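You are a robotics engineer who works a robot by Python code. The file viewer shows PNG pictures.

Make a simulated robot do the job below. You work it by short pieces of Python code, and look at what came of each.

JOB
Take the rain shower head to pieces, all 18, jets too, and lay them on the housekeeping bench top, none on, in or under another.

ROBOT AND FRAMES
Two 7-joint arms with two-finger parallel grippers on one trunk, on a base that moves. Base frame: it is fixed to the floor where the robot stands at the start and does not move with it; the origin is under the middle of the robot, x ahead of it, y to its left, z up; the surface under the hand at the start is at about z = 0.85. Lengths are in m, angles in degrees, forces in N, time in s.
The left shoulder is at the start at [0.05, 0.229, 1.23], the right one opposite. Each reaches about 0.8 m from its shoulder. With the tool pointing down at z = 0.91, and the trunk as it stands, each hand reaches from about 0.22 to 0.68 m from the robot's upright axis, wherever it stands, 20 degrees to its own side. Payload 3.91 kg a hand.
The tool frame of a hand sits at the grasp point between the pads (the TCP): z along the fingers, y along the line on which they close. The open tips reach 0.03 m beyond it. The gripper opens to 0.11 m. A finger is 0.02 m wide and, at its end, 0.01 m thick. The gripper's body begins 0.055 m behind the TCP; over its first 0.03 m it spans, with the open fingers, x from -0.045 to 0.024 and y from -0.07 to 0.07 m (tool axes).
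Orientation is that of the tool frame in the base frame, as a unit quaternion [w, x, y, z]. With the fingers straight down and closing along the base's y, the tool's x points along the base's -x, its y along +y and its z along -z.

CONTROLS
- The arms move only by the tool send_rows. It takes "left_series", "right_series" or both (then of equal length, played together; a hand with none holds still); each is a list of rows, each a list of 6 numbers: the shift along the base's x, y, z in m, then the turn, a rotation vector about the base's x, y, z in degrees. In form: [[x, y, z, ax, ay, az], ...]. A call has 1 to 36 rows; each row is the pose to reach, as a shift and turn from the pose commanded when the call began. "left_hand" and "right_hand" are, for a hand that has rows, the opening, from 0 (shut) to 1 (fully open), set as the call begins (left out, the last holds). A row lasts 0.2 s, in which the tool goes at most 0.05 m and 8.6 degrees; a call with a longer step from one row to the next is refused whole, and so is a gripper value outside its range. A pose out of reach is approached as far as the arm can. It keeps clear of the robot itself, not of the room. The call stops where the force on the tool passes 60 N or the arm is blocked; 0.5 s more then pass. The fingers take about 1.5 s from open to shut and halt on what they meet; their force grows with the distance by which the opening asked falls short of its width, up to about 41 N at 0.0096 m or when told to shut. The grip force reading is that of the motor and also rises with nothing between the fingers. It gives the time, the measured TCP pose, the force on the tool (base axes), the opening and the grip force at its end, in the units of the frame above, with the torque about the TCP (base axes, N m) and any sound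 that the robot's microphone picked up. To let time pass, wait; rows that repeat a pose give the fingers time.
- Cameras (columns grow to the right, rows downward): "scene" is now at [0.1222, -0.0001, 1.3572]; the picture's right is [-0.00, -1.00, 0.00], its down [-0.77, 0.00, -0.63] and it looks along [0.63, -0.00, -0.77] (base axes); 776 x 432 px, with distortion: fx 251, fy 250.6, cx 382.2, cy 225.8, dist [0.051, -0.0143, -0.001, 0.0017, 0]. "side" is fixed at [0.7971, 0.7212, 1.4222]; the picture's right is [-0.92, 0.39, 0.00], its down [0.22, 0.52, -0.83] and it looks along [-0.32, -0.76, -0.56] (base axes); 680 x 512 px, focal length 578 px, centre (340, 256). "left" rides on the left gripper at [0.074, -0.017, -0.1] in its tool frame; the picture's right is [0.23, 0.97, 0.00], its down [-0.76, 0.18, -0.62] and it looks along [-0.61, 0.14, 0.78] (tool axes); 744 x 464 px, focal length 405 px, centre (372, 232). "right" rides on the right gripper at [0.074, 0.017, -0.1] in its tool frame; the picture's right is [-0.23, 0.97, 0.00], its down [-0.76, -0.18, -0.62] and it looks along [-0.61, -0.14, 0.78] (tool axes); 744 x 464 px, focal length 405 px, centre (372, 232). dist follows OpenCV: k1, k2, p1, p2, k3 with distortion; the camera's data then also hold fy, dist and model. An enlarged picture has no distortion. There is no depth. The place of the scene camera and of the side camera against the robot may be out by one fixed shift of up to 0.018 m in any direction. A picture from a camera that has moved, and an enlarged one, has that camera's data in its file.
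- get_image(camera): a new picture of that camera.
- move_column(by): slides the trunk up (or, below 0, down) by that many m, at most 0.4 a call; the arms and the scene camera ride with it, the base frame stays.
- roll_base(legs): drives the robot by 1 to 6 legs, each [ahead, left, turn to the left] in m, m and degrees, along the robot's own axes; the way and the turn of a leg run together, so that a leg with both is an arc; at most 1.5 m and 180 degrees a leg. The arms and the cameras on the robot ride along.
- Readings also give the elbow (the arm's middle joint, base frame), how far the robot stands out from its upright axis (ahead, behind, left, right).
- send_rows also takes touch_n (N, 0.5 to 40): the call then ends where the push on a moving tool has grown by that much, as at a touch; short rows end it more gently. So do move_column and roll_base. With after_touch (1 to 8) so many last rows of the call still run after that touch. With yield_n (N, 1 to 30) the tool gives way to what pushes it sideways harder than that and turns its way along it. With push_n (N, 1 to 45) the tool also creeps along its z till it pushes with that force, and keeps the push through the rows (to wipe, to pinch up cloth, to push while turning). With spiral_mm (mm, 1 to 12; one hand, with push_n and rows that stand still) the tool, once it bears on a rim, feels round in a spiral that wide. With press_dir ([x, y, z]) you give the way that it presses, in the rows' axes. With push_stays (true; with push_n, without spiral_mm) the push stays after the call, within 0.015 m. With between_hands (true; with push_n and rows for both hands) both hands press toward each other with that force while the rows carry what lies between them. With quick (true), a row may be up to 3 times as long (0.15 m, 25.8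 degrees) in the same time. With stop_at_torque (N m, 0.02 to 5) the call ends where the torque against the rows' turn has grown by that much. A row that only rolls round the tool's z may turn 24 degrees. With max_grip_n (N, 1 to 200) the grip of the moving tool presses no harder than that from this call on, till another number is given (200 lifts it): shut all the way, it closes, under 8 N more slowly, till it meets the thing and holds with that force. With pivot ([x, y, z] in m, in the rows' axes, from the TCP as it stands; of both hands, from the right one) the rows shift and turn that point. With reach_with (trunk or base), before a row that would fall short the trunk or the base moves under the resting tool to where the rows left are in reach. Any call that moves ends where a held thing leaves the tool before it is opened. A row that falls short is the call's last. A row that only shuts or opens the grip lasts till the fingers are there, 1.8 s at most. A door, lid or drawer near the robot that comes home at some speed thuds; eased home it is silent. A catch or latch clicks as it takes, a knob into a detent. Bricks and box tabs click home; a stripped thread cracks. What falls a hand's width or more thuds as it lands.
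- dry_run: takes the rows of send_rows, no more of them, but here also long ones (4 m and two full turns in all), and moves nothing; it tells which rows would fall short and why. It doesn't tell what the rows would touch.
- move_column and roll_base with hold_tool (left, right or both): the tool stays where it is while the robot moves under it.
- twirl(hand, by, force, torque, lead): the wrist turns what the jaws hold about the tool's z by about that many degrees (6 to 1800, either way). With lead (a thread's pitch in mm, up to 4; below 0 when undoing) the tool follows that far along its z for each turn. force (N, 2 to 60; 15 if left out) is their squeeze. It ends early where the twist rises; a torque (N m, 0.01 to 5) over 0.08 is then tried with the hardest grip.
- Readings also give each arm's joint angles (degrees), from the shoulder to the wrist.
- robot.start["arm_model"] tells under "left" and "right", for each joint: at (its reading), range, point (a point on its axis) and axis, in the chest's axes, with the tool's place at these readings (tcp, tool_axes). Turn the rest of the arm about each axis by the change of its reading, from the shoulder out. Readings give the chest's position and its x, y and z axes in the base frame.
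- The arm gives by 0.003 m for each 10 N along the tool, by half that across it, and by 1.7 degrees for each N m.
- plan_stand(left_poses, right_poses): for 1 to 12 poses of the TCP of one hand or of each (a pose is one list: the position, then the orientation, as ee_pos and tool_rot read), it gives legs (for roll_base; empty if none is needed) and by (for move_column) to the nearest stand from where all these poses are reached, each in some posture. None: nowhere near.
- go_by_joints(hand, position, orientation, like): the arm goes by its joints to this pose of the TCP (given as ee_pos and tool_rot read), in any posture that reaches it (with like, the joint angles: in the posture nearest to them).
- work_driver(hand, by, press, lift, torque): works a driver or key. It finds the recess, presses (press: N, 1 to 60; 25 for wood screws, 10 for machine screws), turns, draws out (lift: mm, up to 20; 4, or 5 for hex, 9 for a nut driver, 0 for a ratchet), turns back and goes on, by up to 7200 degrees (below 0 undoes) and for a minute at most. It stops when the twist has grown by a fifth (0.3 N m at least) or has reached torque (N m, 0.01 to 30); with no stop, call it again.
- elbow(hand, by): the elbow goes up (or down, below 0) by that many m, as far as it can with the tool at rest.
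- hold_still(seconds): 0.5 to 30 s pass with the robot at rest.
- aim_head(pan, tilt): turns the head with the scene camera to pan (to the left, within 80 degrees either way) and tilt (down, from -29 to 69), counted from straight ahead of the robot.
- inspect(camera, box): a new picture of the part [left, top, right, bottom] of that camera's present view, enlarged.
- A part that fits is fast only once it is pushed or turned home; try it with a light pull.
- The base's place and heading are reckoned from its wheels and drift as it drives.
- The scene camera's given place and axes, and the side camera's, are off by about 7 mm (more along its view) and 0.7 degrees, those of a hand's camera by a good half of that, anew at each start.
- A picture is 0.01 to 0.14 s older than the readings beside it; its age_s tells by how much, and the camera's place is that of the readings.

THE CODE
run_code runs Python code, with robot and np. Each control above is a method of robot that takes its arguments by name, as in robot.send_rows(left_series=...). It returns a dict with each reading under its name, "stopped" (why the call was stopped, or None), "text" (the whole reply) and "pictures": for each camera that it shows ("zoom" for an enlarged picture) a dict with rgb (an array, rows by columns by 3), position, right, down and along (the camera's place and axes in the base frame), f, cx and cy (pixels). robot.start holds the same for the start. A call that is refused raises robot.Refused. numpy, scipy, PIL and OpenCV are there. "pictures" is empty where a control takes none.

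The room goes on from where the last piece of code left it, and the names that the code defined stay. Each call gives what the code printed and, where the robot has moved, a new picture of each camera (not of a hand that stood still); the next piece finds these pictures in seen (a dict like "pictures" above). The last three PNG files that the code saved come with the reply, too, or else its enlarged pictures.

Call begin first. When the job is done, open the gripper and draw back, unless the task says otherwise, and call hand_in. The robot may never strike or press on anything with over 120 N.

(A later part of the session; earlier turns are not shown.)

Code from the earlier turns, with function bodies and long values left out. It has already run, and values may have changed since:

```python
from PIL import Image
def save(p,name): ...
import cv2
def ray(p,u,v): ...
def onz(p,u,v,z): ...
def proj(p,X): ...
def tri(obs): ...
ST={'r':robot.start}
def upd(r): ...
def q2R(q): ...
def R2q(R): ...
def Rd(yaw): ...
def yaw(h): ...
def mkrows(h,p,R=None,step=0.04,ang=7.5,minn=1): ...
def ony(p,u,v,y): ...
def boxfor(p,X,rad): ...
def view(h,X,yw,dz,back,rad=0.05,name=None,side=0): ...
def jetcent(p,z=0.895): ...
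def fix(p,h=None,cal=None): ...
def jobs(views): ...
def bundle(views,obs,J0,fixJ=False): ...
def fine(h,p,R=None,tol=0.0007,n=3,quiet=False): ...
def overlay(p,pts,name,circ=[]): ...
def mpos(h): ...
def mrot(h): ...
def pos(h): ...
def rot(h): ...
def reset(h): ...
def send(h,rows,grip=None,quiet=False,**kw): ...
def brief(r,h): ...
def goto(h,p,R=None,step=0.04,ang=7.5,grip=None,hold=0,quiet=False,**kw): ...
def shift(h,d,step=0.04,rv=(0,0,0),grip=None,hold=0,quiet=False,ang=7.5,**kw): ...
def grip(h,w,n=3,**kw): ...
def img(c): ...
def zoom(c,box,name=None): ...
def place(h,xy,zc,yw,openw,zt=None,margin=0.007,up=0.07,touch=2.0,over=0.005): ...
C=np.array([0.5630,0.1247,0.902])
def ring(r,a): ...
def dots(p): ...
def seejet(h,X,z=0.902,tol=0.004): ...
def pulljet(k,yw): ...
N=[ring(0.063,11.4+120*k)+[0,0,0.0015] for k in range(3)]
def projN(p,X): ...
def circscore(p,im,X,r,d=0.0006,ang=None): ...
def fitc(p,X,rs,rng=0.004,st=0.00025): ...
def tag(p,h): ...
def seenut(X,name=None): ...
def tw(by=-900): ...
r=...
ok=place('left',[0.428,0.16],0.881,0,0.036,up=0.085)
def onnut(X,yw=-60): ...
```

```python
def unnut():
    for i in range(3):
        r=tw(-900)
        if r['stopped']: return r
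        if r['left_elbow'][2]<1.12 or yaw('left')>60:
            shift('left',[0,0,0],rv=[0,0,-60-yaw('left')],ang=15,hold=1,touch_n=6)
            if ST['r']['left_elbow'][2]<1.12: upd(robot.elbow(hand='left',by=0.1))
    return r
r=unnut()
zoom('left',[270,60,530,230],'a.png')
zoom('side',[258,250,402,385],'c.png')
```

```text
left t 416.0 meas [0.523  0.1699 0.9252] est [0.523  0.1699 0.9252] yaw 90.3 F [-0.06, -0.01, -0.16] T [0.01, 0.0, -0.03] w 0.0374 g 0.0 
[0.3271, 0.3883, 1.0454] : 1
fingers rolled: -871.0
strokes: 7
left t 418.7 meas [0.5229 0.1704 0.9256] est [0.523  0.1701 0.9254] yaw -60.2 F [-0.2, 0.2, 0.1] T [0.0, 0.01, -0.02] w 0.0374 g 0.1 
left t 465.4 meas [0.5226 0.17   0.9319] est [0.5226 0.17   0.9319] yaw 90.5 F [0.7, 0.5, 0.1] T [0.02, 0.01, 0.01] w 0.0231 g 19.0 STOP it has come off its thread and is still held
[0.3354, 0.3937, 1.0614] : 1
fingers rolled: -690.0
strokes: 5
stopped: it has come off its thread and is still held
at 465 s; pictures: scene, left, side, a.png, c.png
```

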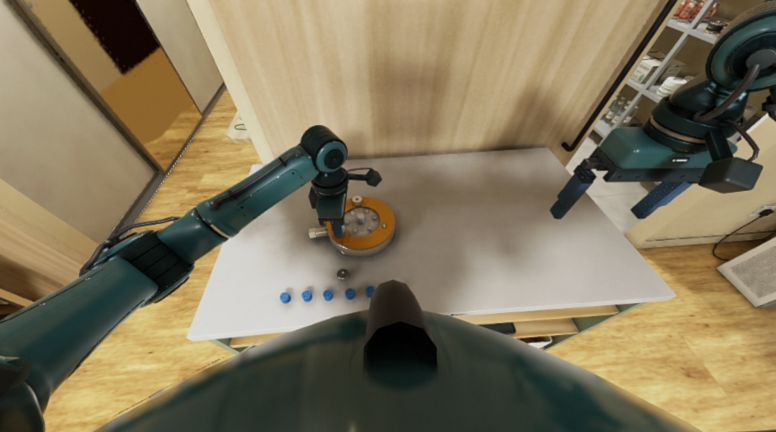

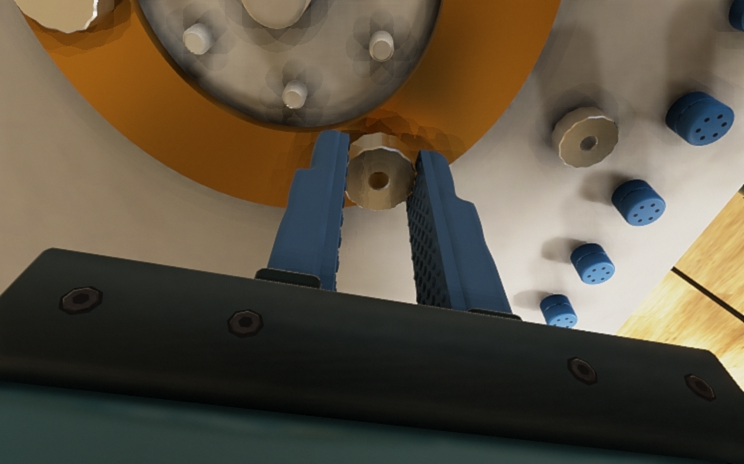

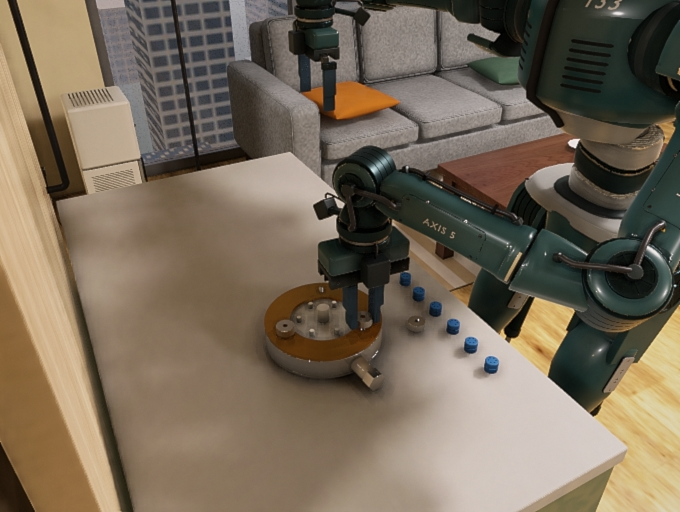

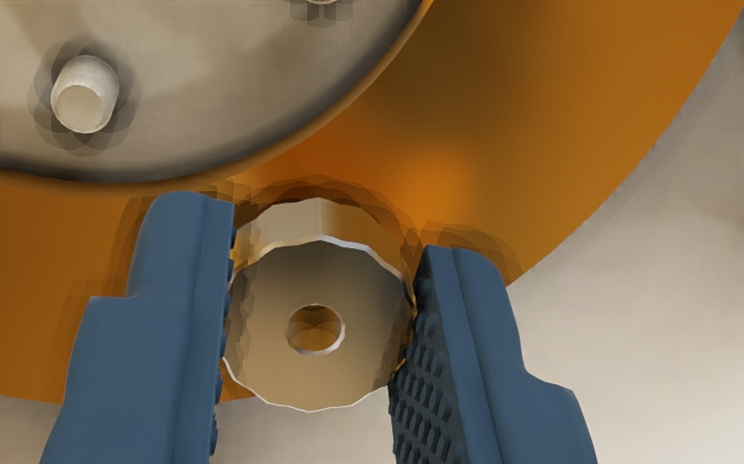

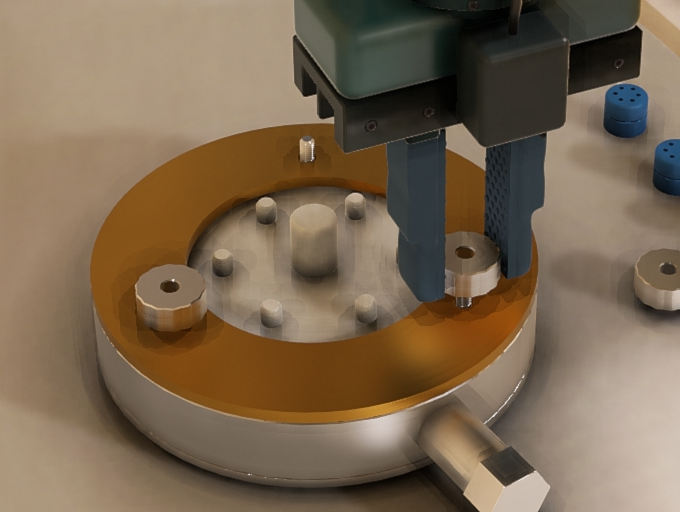

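```python
def liftnut():
    r=shift('left',[0,0,0.016],step=0.002,hold=1,touch_n=4)
    if r['stopped']: return False
    r=shift('left',[0,0,0.025],step=0.01,hold=1)
    goto('left',pos('left'),Rd(0),ang=12,quiet=True)
    if ST['r']['left_elbow'][2]<1.16: upd(robot.elbow(hand='left',by=0.1))
    return r['left_width']>0.02
if liftnut():
    ok=place('left',[0.425,0.215],0.883,0,0.036,up=0.085)
    zoom('left',[220,20,570,230],'a.png')
    if ok: Y=onnut(N[0])
```

```text
left t 467.4 meas [0.5225 0.1696 0.9497] est [0.5225 0.1698 0.9488] yaw 90.4 F [0.6, 0.5, -1.5] T [0.01, 0.03, 0.0] w 0.023 g 23.8 
left t 468.4 meas [0.5234 0.1703 0.9746] est [0.5228 0.17   0.9741] yaw 90.4 F [0.3, -0.2, -0.1] T [0.0, 0.04, 0.03] w 0.023 g 24.3 
left t 476.4 meas [0.4239 0.2152 0.8862] est [0.4239 0.2152 0.8862] yaw 0.0 F [-0.6, 0.5, -0.8] T [-0.02, 0.0, 0.02] w 0.023 g 24.0 STOP stopped in row 7 (left hand): the force on the tool changed by as much as was asked; the c
nut seen [0.6245 0.1369 0.9035] rel tool [-0.0003 -0.0006]
left t 485.5 meas [0.6249 0.1377 0.9221] est [0.6246 0.1371 0.922 ] yaw -60.0 F [-1.1, -0.5, 0.1] T [0.03, 0.04, 0.02] w 0.0363 g 0.0 
nut seen [0.6253 0.1362 0.9035] rel tool [ 0.0004 -0.0015]
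left t 486.1 meas [0.6248 0.1375 0.9221] est [0.6249 0.1367 0.9216] yaw -60.0 F [-0.1, -1.2, 0.2] T [0.01, -0.02, 0.0] w 0.0363 g 0.0
at 486 s; pictures: scene, left, side, a.png, b.png
```

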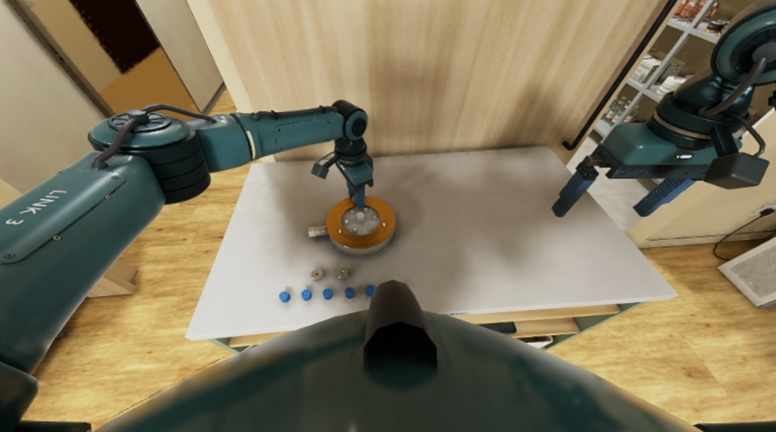

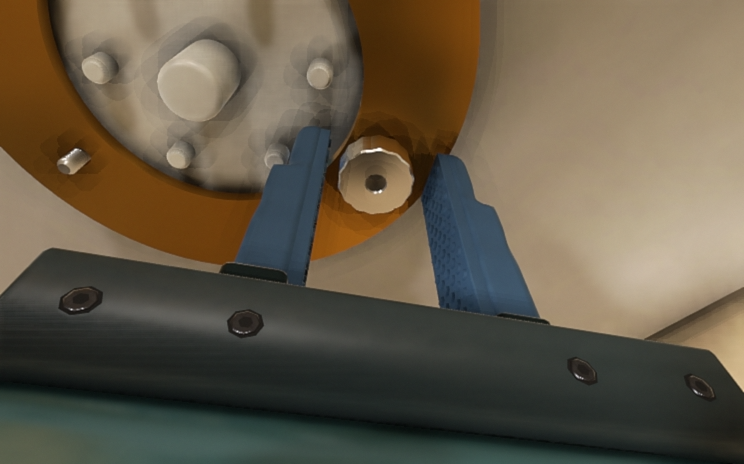

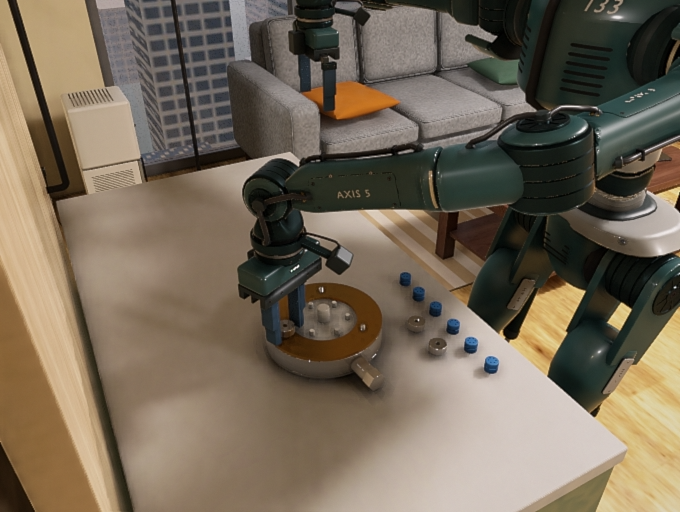

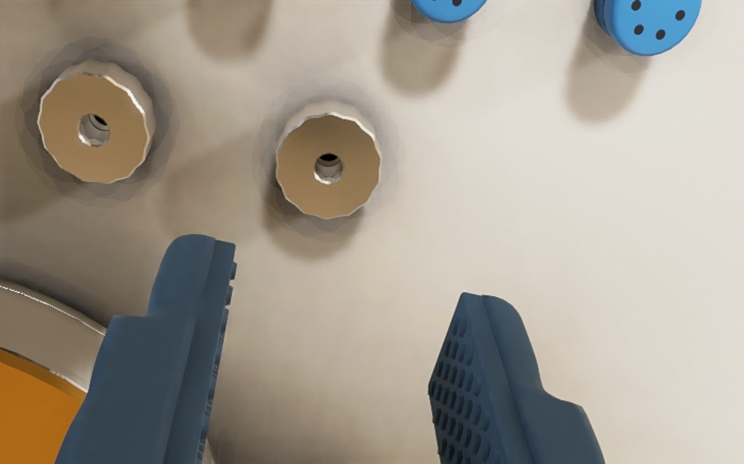

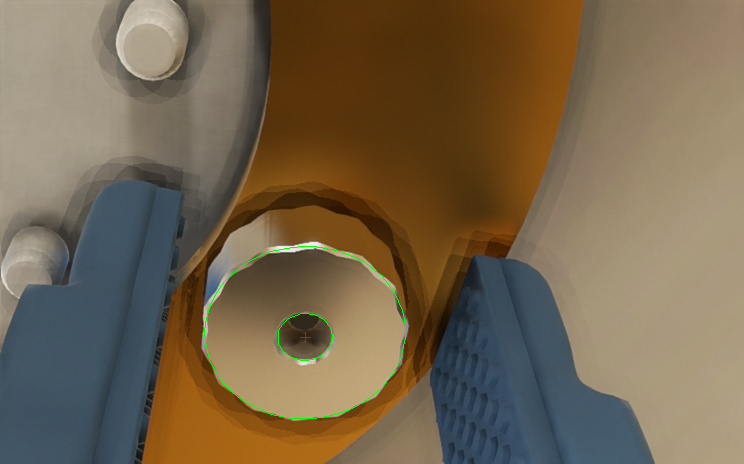

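```python
shift('left',[0,-0.0006,0],hold=1)
r=unnut()
zoom('left',[270,60,530,230],'a.png')
zoom('side',[248,250,402,385],'c.png')
```

```text
left t 486.7 meas [0.626  0.1347 0.9202] est [0.6251 0.1358 0.9213] yaw -60.0 F [0.1, 0.6, -0.8] T [0.0, 0.0, 0.02] w 0.0363 g 0.1 
left t 553.7 meas [0.6241 0.1361 0.9224] est [0.6241 0.1361 0.9224] yaw 99.8 F [-0.04, 0.14, 0.0] T [0.01, 0.03, 0.02] w 0.0377 g 0.1 
[0.3558, 0.2677, 1.0643] : 1
fingers rolled: -881.0
strokes: 7
left t 556.4 meas [0.6237 0.1362 0.9227] est [0.6239 0.1361 0.9225] yaw -60.0 F [-0.3, 0.0, 0.3] T [0.0, 0.01, 0.0] w 0.0377 g 0.1 
left t 603.8 meas [0.6245 0.1363 0.9313] est [0.6245 0.1363 0.9313] yaw 110.3 F [0.2, 0.3, -0.6] T [-0.01, 0.02, 0.0] w 0.0252 g 17.2 STOP it has come off its thread and is still held
[0.3672, 0.2911, 1.0816] : 1
fingers rolled: -710.0
strokes: 5
stopped: it has come off its thread and is still held
at 604 s; pictures: scene, left, side, a.png, c.png
```

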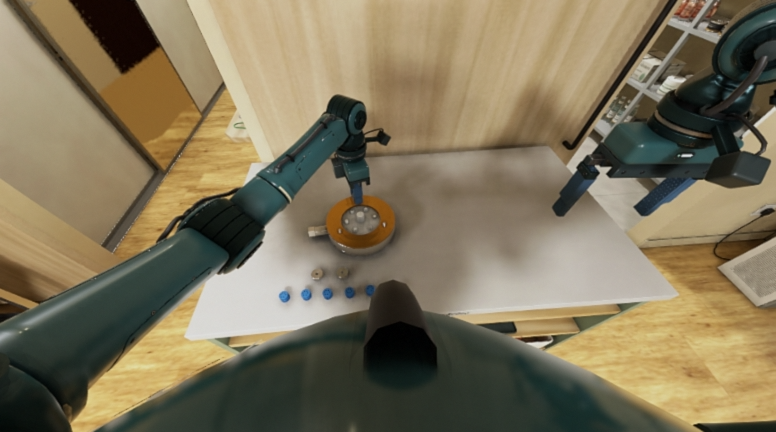

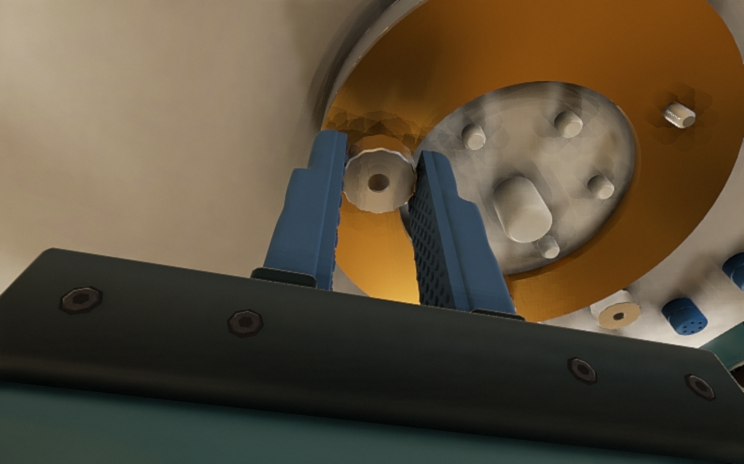

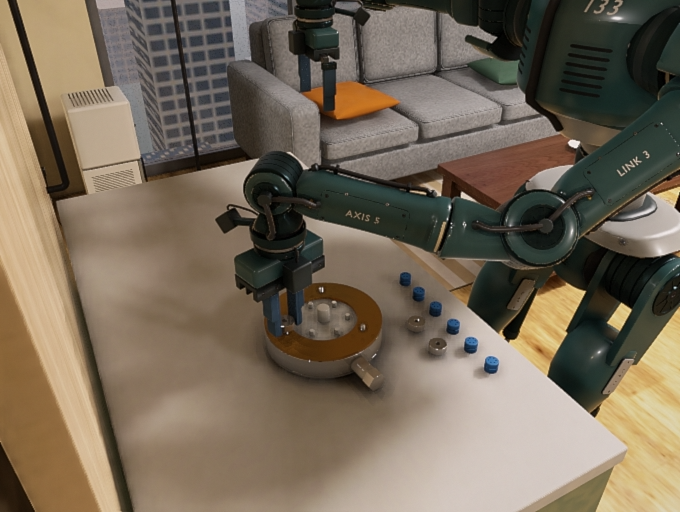

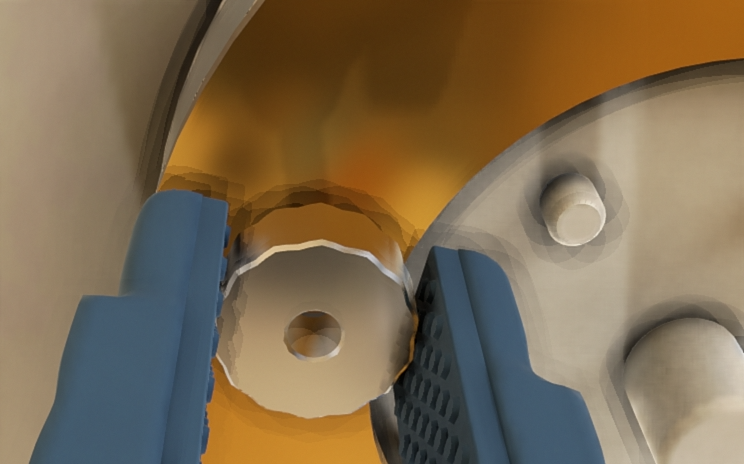

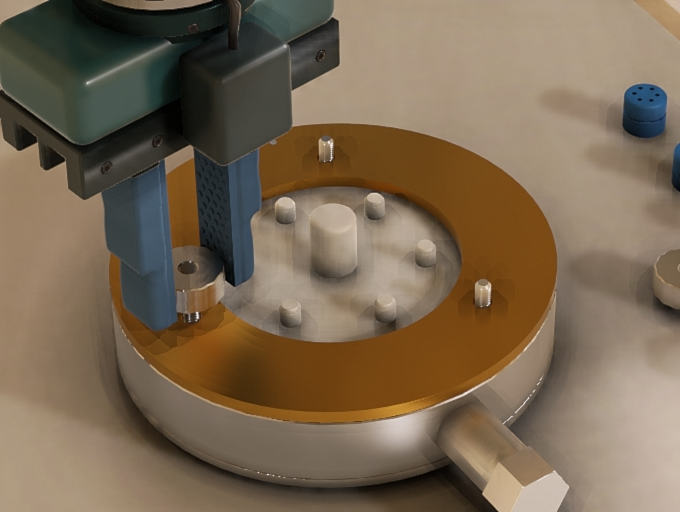

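```python
if liftnut():
    ok=place('left',[0.431,0.105],0.884,0,0.036,up=0.085)
goto('left',[0.505,0.125,0.99],Rd(0),grip=0.11,hold=6)
pR=zoom('left',[170,10,570,300],'a.png')
zoom('side',[258,270,392,395],'b.png')
zoom('scene',[315,190,405,262],'c.png')
```

```text
left t 605.9 meas [0.6254 0.1371 0.947 ] est [0.625  0.1367 0.9471] yaw 110.3 F [-0.1, 0.1, -0.7] T [0.0, -0.01, 0.03] w 0.0251 g 23.4 
left t 606.9 meas [0.6235 0.1348 0.9709] est [0.6245 0.1361 0.9717] yaw 110.3 F [-0.3, -0.8, 0.2] T [-0.03, -0.01, -0.01] w 0.0251 g 24.0 
left t 616.9 meas [0.431  0.1048 0.8835] est [0.431  0.1048 0.8835] yaw -0.1 F [-0.2, 0.0, 0.2] T [0.0, 0.02, 0.01] w 0.0251 g 24.0 STOP stopped in row 11 (left hand): the force on the tool changed by as much as was asked; the 
left t 621.9 meas [0.5042 0.1246 0.9912] est [0.5048 0.1249 0.9902] yaw 0.0 F [0.26, -0.06, 0.12] T [0.0, 0.02, 0.01] w 0.11 g 0.2
at 622 s; pictures: scene, left, side, a.png, b.png, c.png
```

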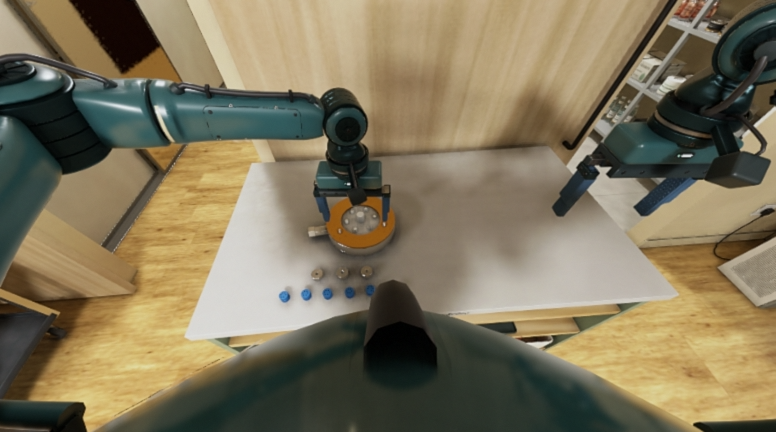

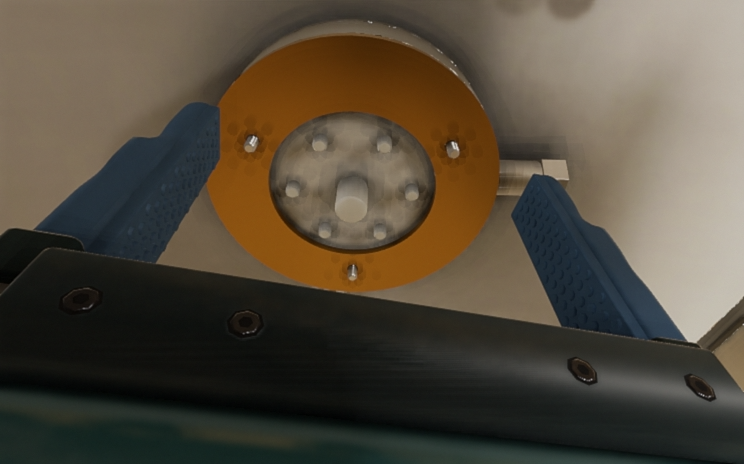

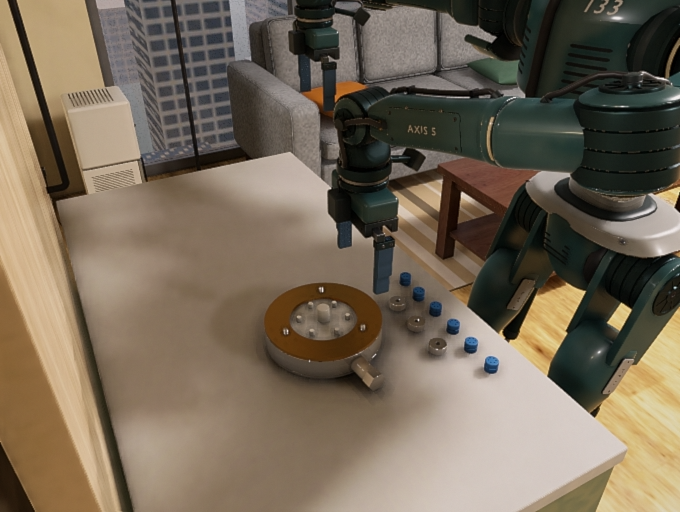

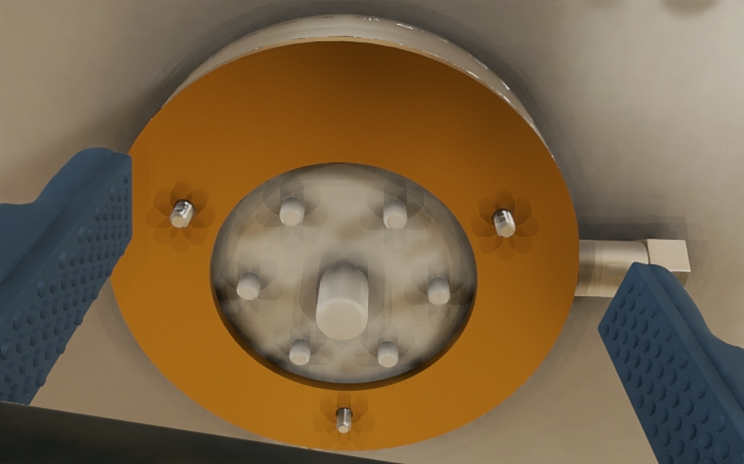

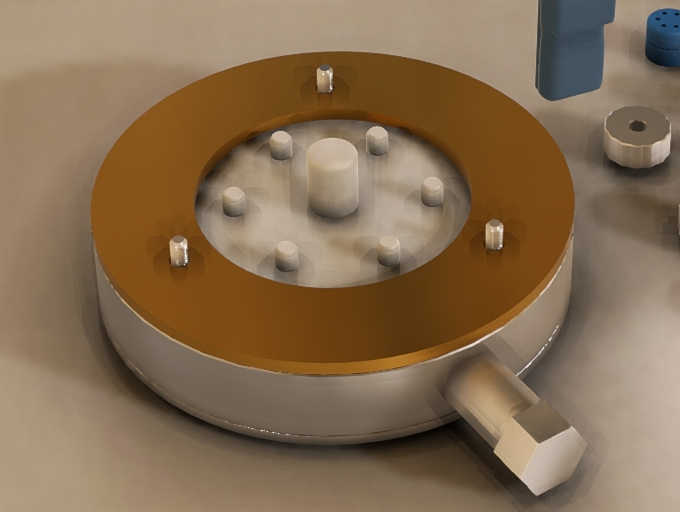

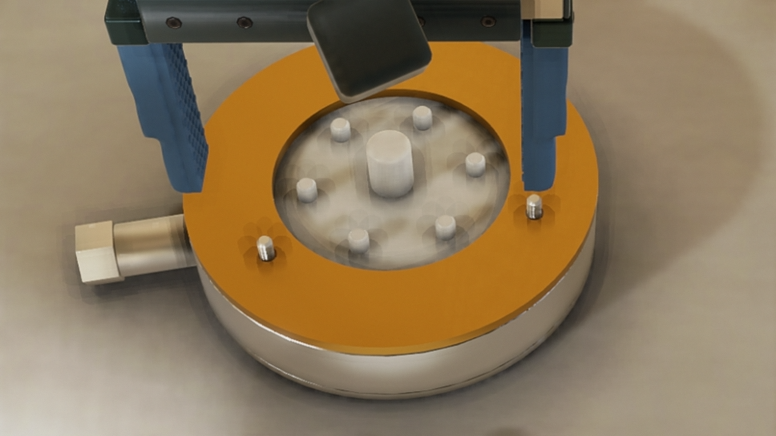

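```python
Cc=fitc(pR,[C[0],C[1],0.888],[(0.0485,1),(0.086,1)],rng=0.003,st=0.0005); print(Cc)
im=cv2.GaussianBlur(pR['rgb'].astype(np.float32),(0,0),1.2)
print([(round(r,4),round(float(circscore(pR,im,Cc,r)),1)) for r in list(np.arange(0.047,0.051,0.0005))+list(np.arange(0.084,0.089,0.0005))])
C[:2]=Cc[:2]
G=ring(0.0672,191.4); print(G)
print(robot.dry_run(left_series=mkrows('left',[0.615,0.337,0.88],Rd(-78.6)))['text'])
goto('left',[*G[:2],0.96],Rd(-78.6),grip=0.046,hold=4,quiet=True)
goto('left',[*G[:2],0.932],Rd(-78.6),step=0.01,hold=2)
p=zoom('left',[220,20,620,270])
Cc=fitc(p,[C[0],C[1],0.888],[(0.049,1),(0.0865,1)],rng=0.003,st=0.0005); print(Cc)
overlay(p,[],'a.png',[(Cc,0.049),(Cc,0.0865)])
zoom('side',[288,250,422,385],'b.png')
```

```text
[0.5645 0.1237 0.888 ]
[(np.float64(0.047), 4.0), (np.float64(0.0475), 3.8), (np.float64(0.048), 4.1), (np.float64(0.0485), 4.8), (np.float64(0.049), 6.2), (np.float64(0.0495), 7.3), (np.float64(0.05), 7.1), (np.float64(0.0505), 5.6), (np.float64(0.084), 1.4), (np.float64(0.0845), 2.1), (np.float64(0.085), 3.5), (np.float64(0.0855), 5.3), (np.float64(0.086), 6.4), (np.float64(0.0865), 6.2), (np.float64(0.087), 5.3), (np.float64(0.0875), 4.4), (np.float64(0.088), 3.4), (np.float64(0.0885), 3.1)]
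[0.4986 0.1104 0.902 ]
every row is in reach
left t 626.1 meas [0.4992 0.1109 0.931 ] est [0.4987 0.1105 0.9318] yaw -78.6 F [-0.17, -0.37, -0.53] T [-0.02, 0.02, 0.0] w 0.0466 g 0.1 
[0.564  0.1242 0.888 ]
at 626 s; pictures: scene, left, side, a.png, b.png
```

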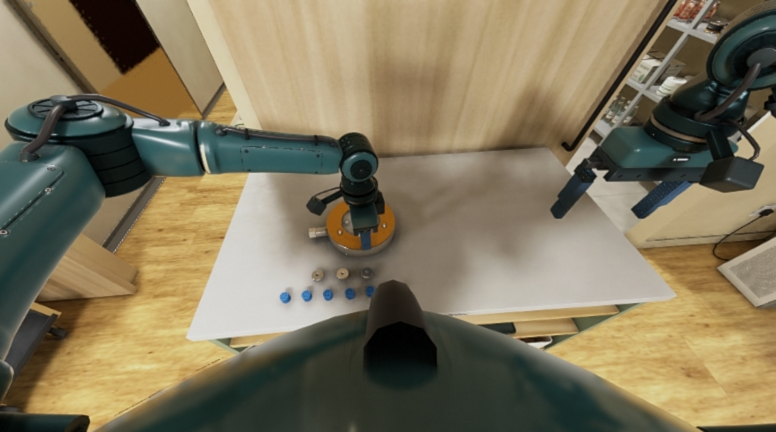

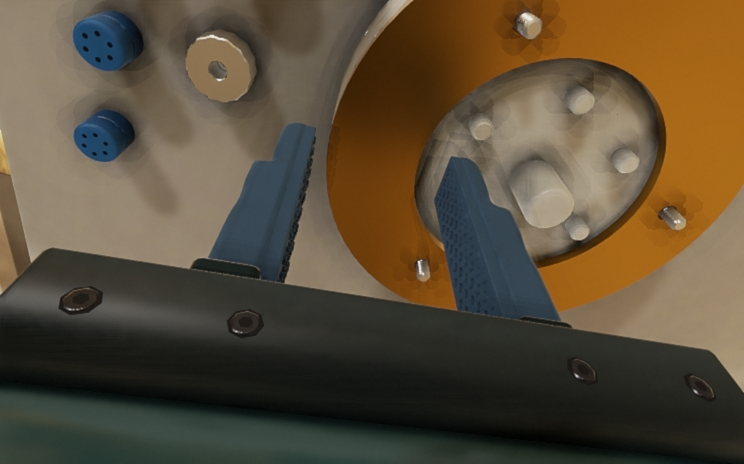

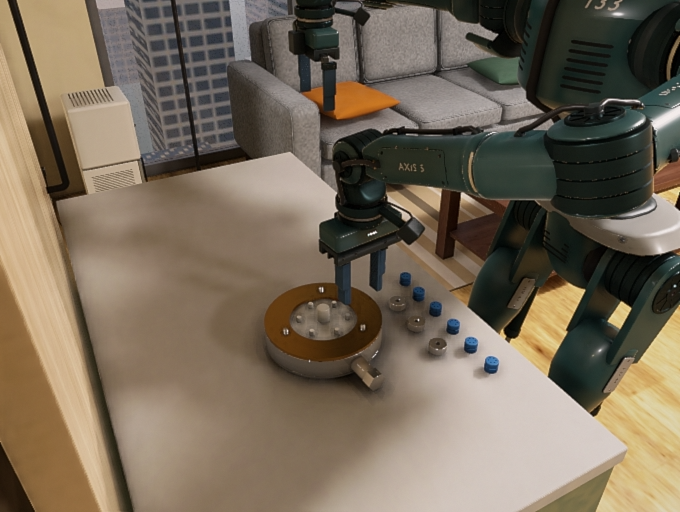

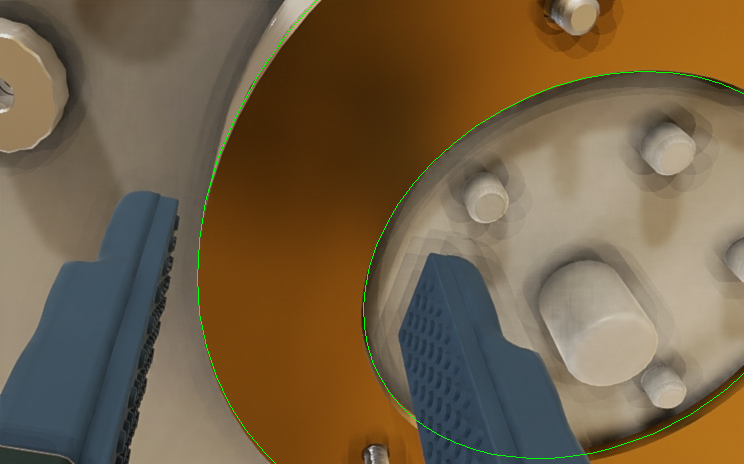

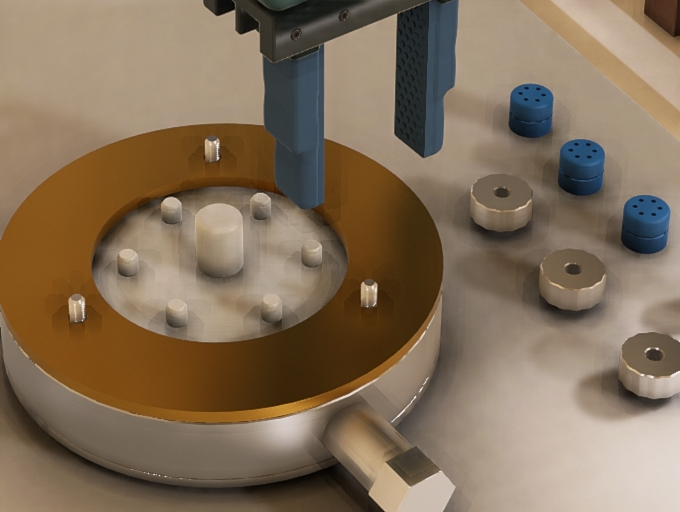

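```python
C[:2]=[0.5642,0.124]
G=ring(0.0675,191.4)
r=goto('left',[*G[:2],0.921],Rd(-78.6),step=0.002,touch_n=2.5,hold=1)
if not r['stopped']: r=shift('left',[0,0,-0.011],step=0.0005,touch_n=2.5)
zoom('left',[220,20,620,270],'a.png')
zoom('side',[318,270,412,365],'b.png')
```

```text
left t 627.7 meas [0.4975 0.1105 0.9206] est [0.4979 0.1106 0.9209] yaw -78.6 F [0.7, 0.3, 0.8] T [0.03, -0.04, -0.01] w 0.0466 g 0.1 
left t 631.8 meas [0.499  0.1113 0.9147] est [0.499  0.1113 0.9147] yaw -78.4 F [-0.4, -0.3, -0.4] T [-0.01, -0.03, -0.01] w 0.0466 g 0.0 STOP stopped in row 18 (left hand): the force on the tool changed by as much as was asked; the
at 632 s; pictures: scene, left, side, a.png, b.png
```

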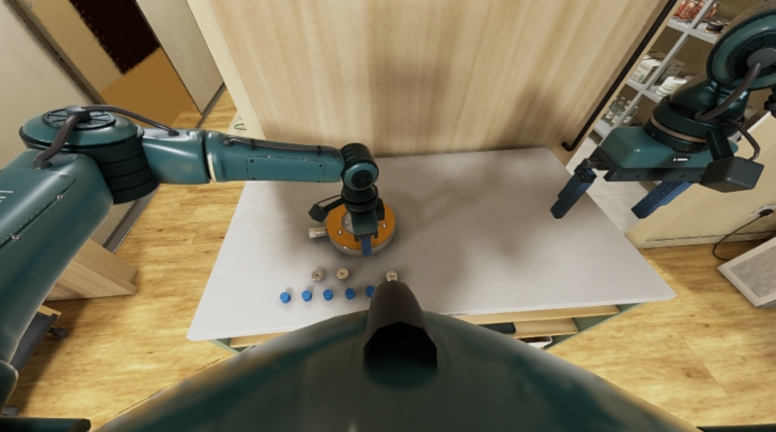

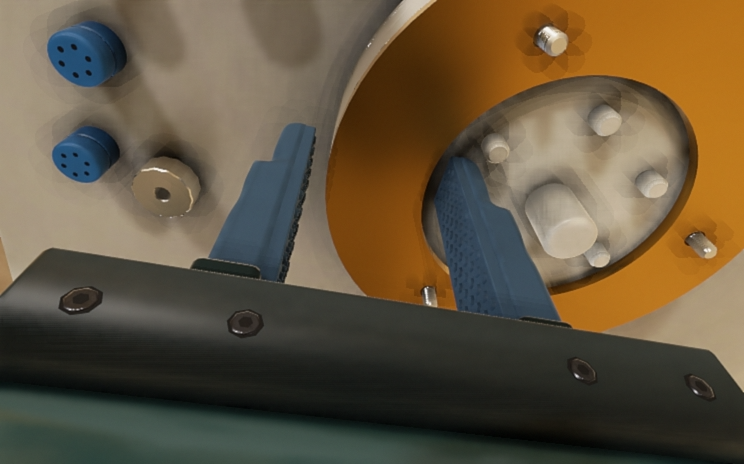

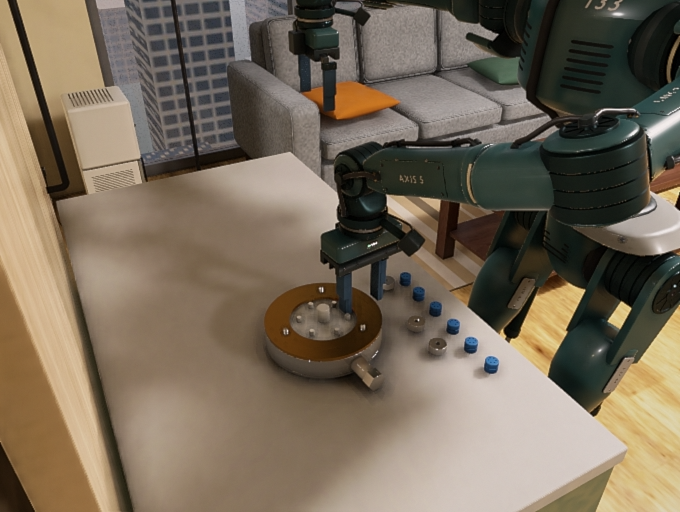

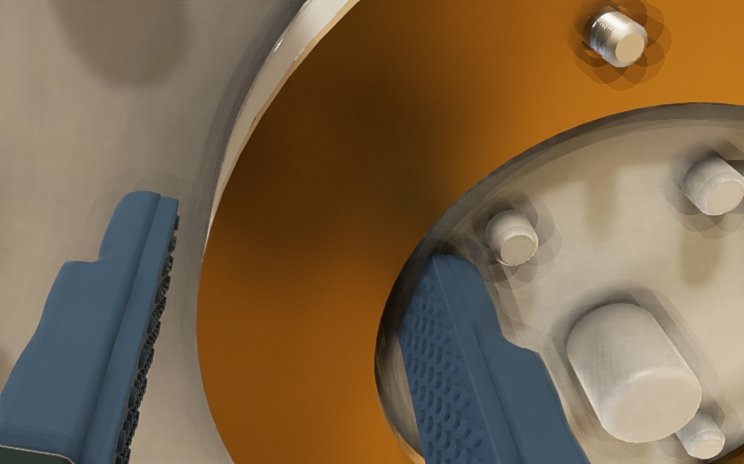

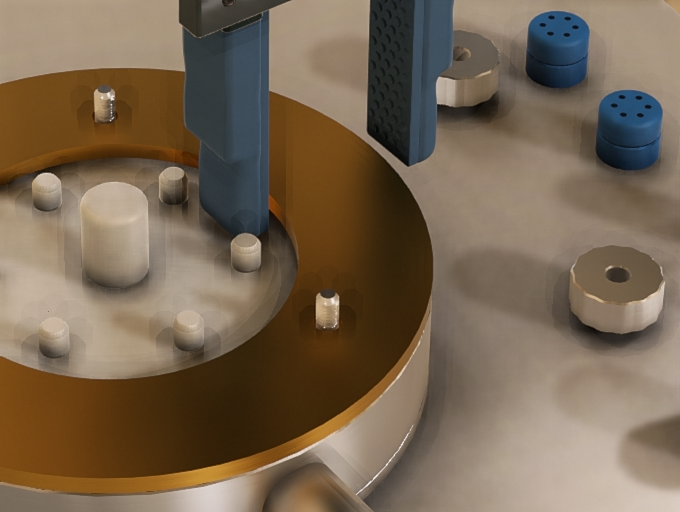

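```python
ims=[]
for i in range(4):
    p=zoom('left',[20,60,280,260]); ims.append(cv2.resize(p['rgb'],(372,232)))
    r=upd(robot.hold_still(seconds=0.7))
    print([l for l in r['text'].split('\n') if 'heard' in l], r['left_mean force'])
Image.fromarray(np.vstack([np.hstack(ims[:2]),np.hstack(ims[2:])])).save('a.png')
zoom('left',[110,140,230,240],'b.png')
zoom('side',[365,255,465,365],'c.png')
```

```text
[] [-0.15, 0.27, 0.32]
[] [-0.46, -0.08, 0.16]
[] [0.03, -0.03, 0.35]
[] [0.27, 0.26, 0.18]
at 635 s; pictures: scene, side, a.png, b.png, c.png
```

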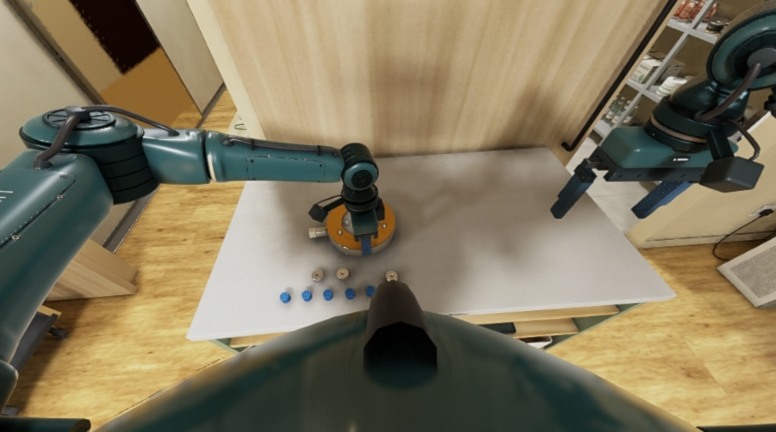

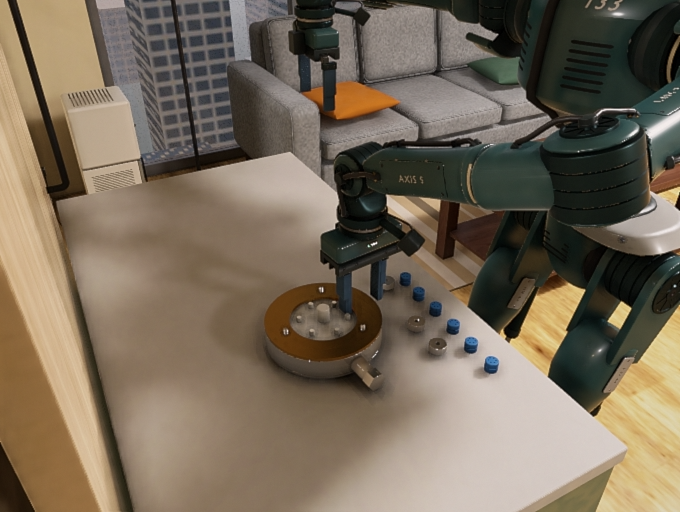

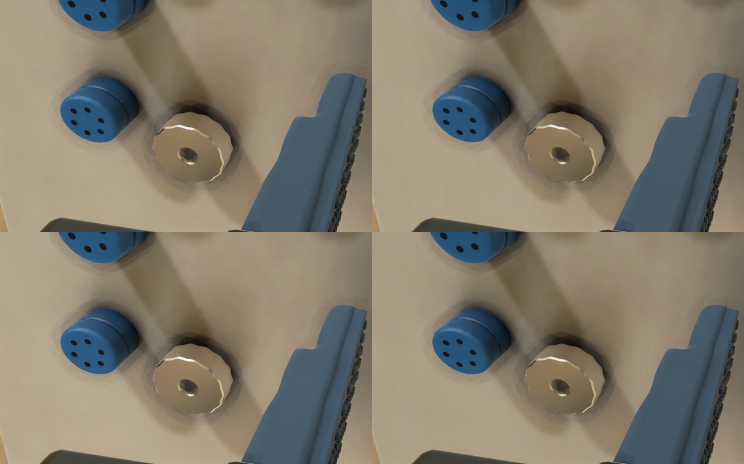

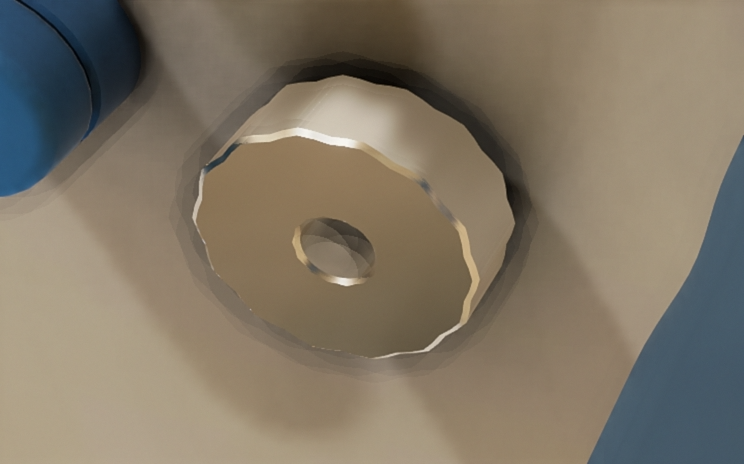

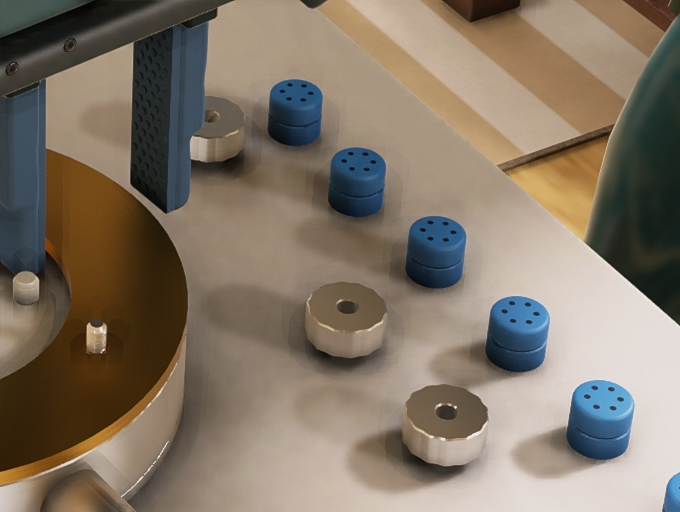

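```python
r=grip('left',0.0,n=7,max_grip_n=40)
zoom('left',[220,20,620,270],'a.png')
for i in range(3):
    r=shift('left',[0,0,0.002],step=0.0005,hold=2,touch_n=8)
    if r['stopped']: break
zoom('side',[258,260,412,395],'b.png')
```

```text
left t 636.4 meas [0.4991 0.111  0.9148] est [0.499  0.1111 0.9147] yaw -78.4 F [0.16, -0.42, 0.42] T [0.04, 0.04, -0.08] w 0.0352 g 40.9 
left t 637.8 meas [0.497  0.1115 0.9145] est [0.4984 0.1113 0.916 ] yaw -78.4 F [-0.72, -0.93, -3.61] T [-0.04, 0.11, -0.05] w 0.0352 g 40.6 
left t 639.2 meas [0.4991 0.1111 0.9163] est [0.4985 0.1112 0.9176] yaw -78.4 F [-0.08, -0.03, -5.59] T [-0.07, 0.26, 0.05] w 0.0352 g 41.7 
left t 640.6 meas [0.4979 0.1117 0.9183] est [0.4984 0.1113 0.9193] yaw -78.4 F [1.16, -1.17, -5.82] T [-0.11, 0.34, -0.06] w 0.0352 g 41.1
at 641 s; pictures: scene, left, side, a.png, b.png
```

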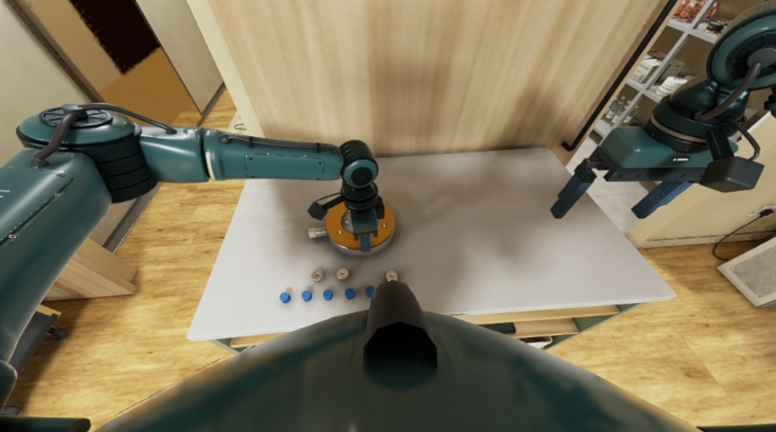

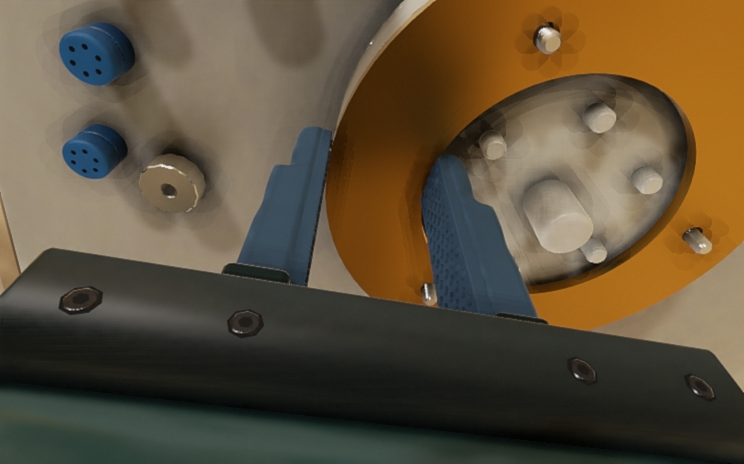

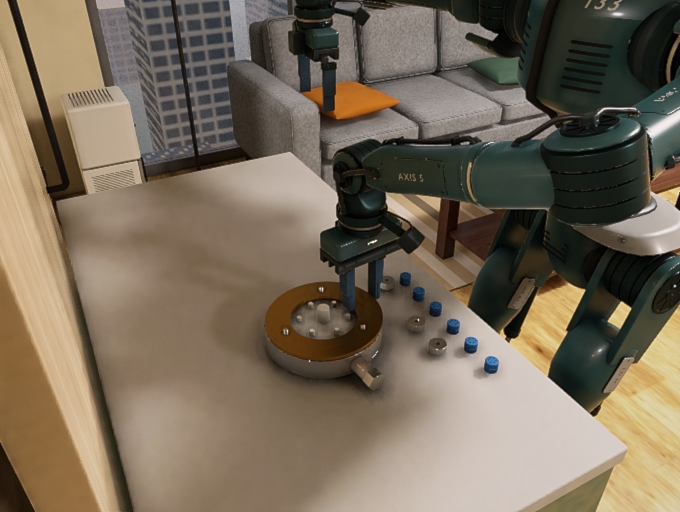

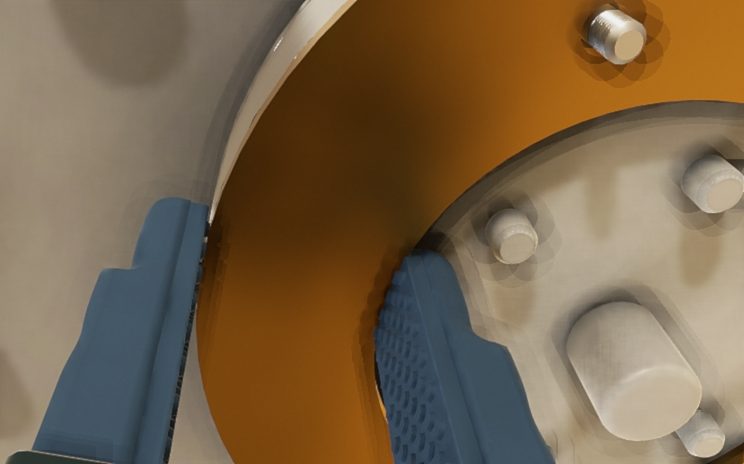

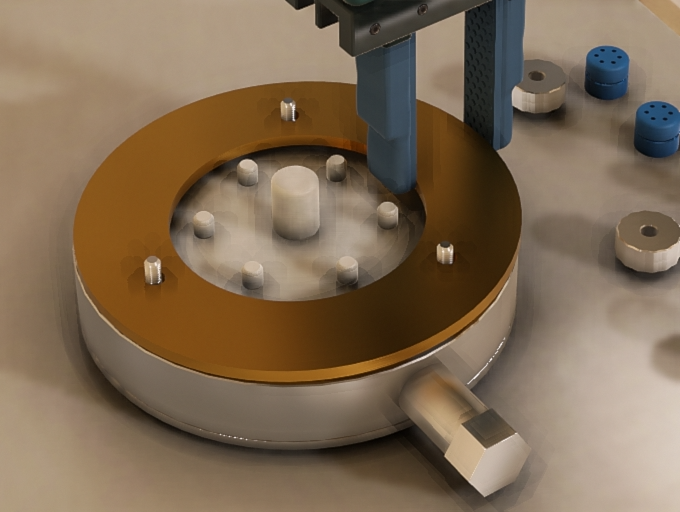

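```python
for i in range(4):
    r=shift('left',[0,0,0.004],step=0.001,hold=1,touch_n=6)
    if r['stopped']: break
zoom('left',[220,20,620,270],'a.png')
zoom('side',[258,250,412,385],'b.png')
```

```text
left t 641.8 meas [0.498  0.1113 0.9225] est [0.4983 0.1113 0.9232] yaw -78.5 F [0.2, 0.1, -6.5] T [-0.07, 0.4, -0.01] w 0.0352 g 40.7 
left t 643.3 meas [0.4974 0.1117 0.9281] est [0.4981 0.1114 0.9273] yaw -78.5 F [-0.2, 0.0, -7.2] T [-0.08, 0.39, -0.01] w 0.0352 g 40.7 
left t 644.8 meas [0.4975 0.1111 0.9318] est [0.498  0.1113 0.9314] yaw -78.5 F [1.2, -1.0, -6.7] T [-0.11, 0.44, -0.05] w 0.0357 g 41.5 
left t 646.0 meas [0.4982 0.1111 0.9347] est [0.4981 0.1113 0.9353] yaw -78.6 F [1.7, 0.4, -7.2] T [-0.09, 0.38, -0.13] w 0.0357 g 41.0
at 646 s; pictures: scene, left, side, a.png, b.png
```

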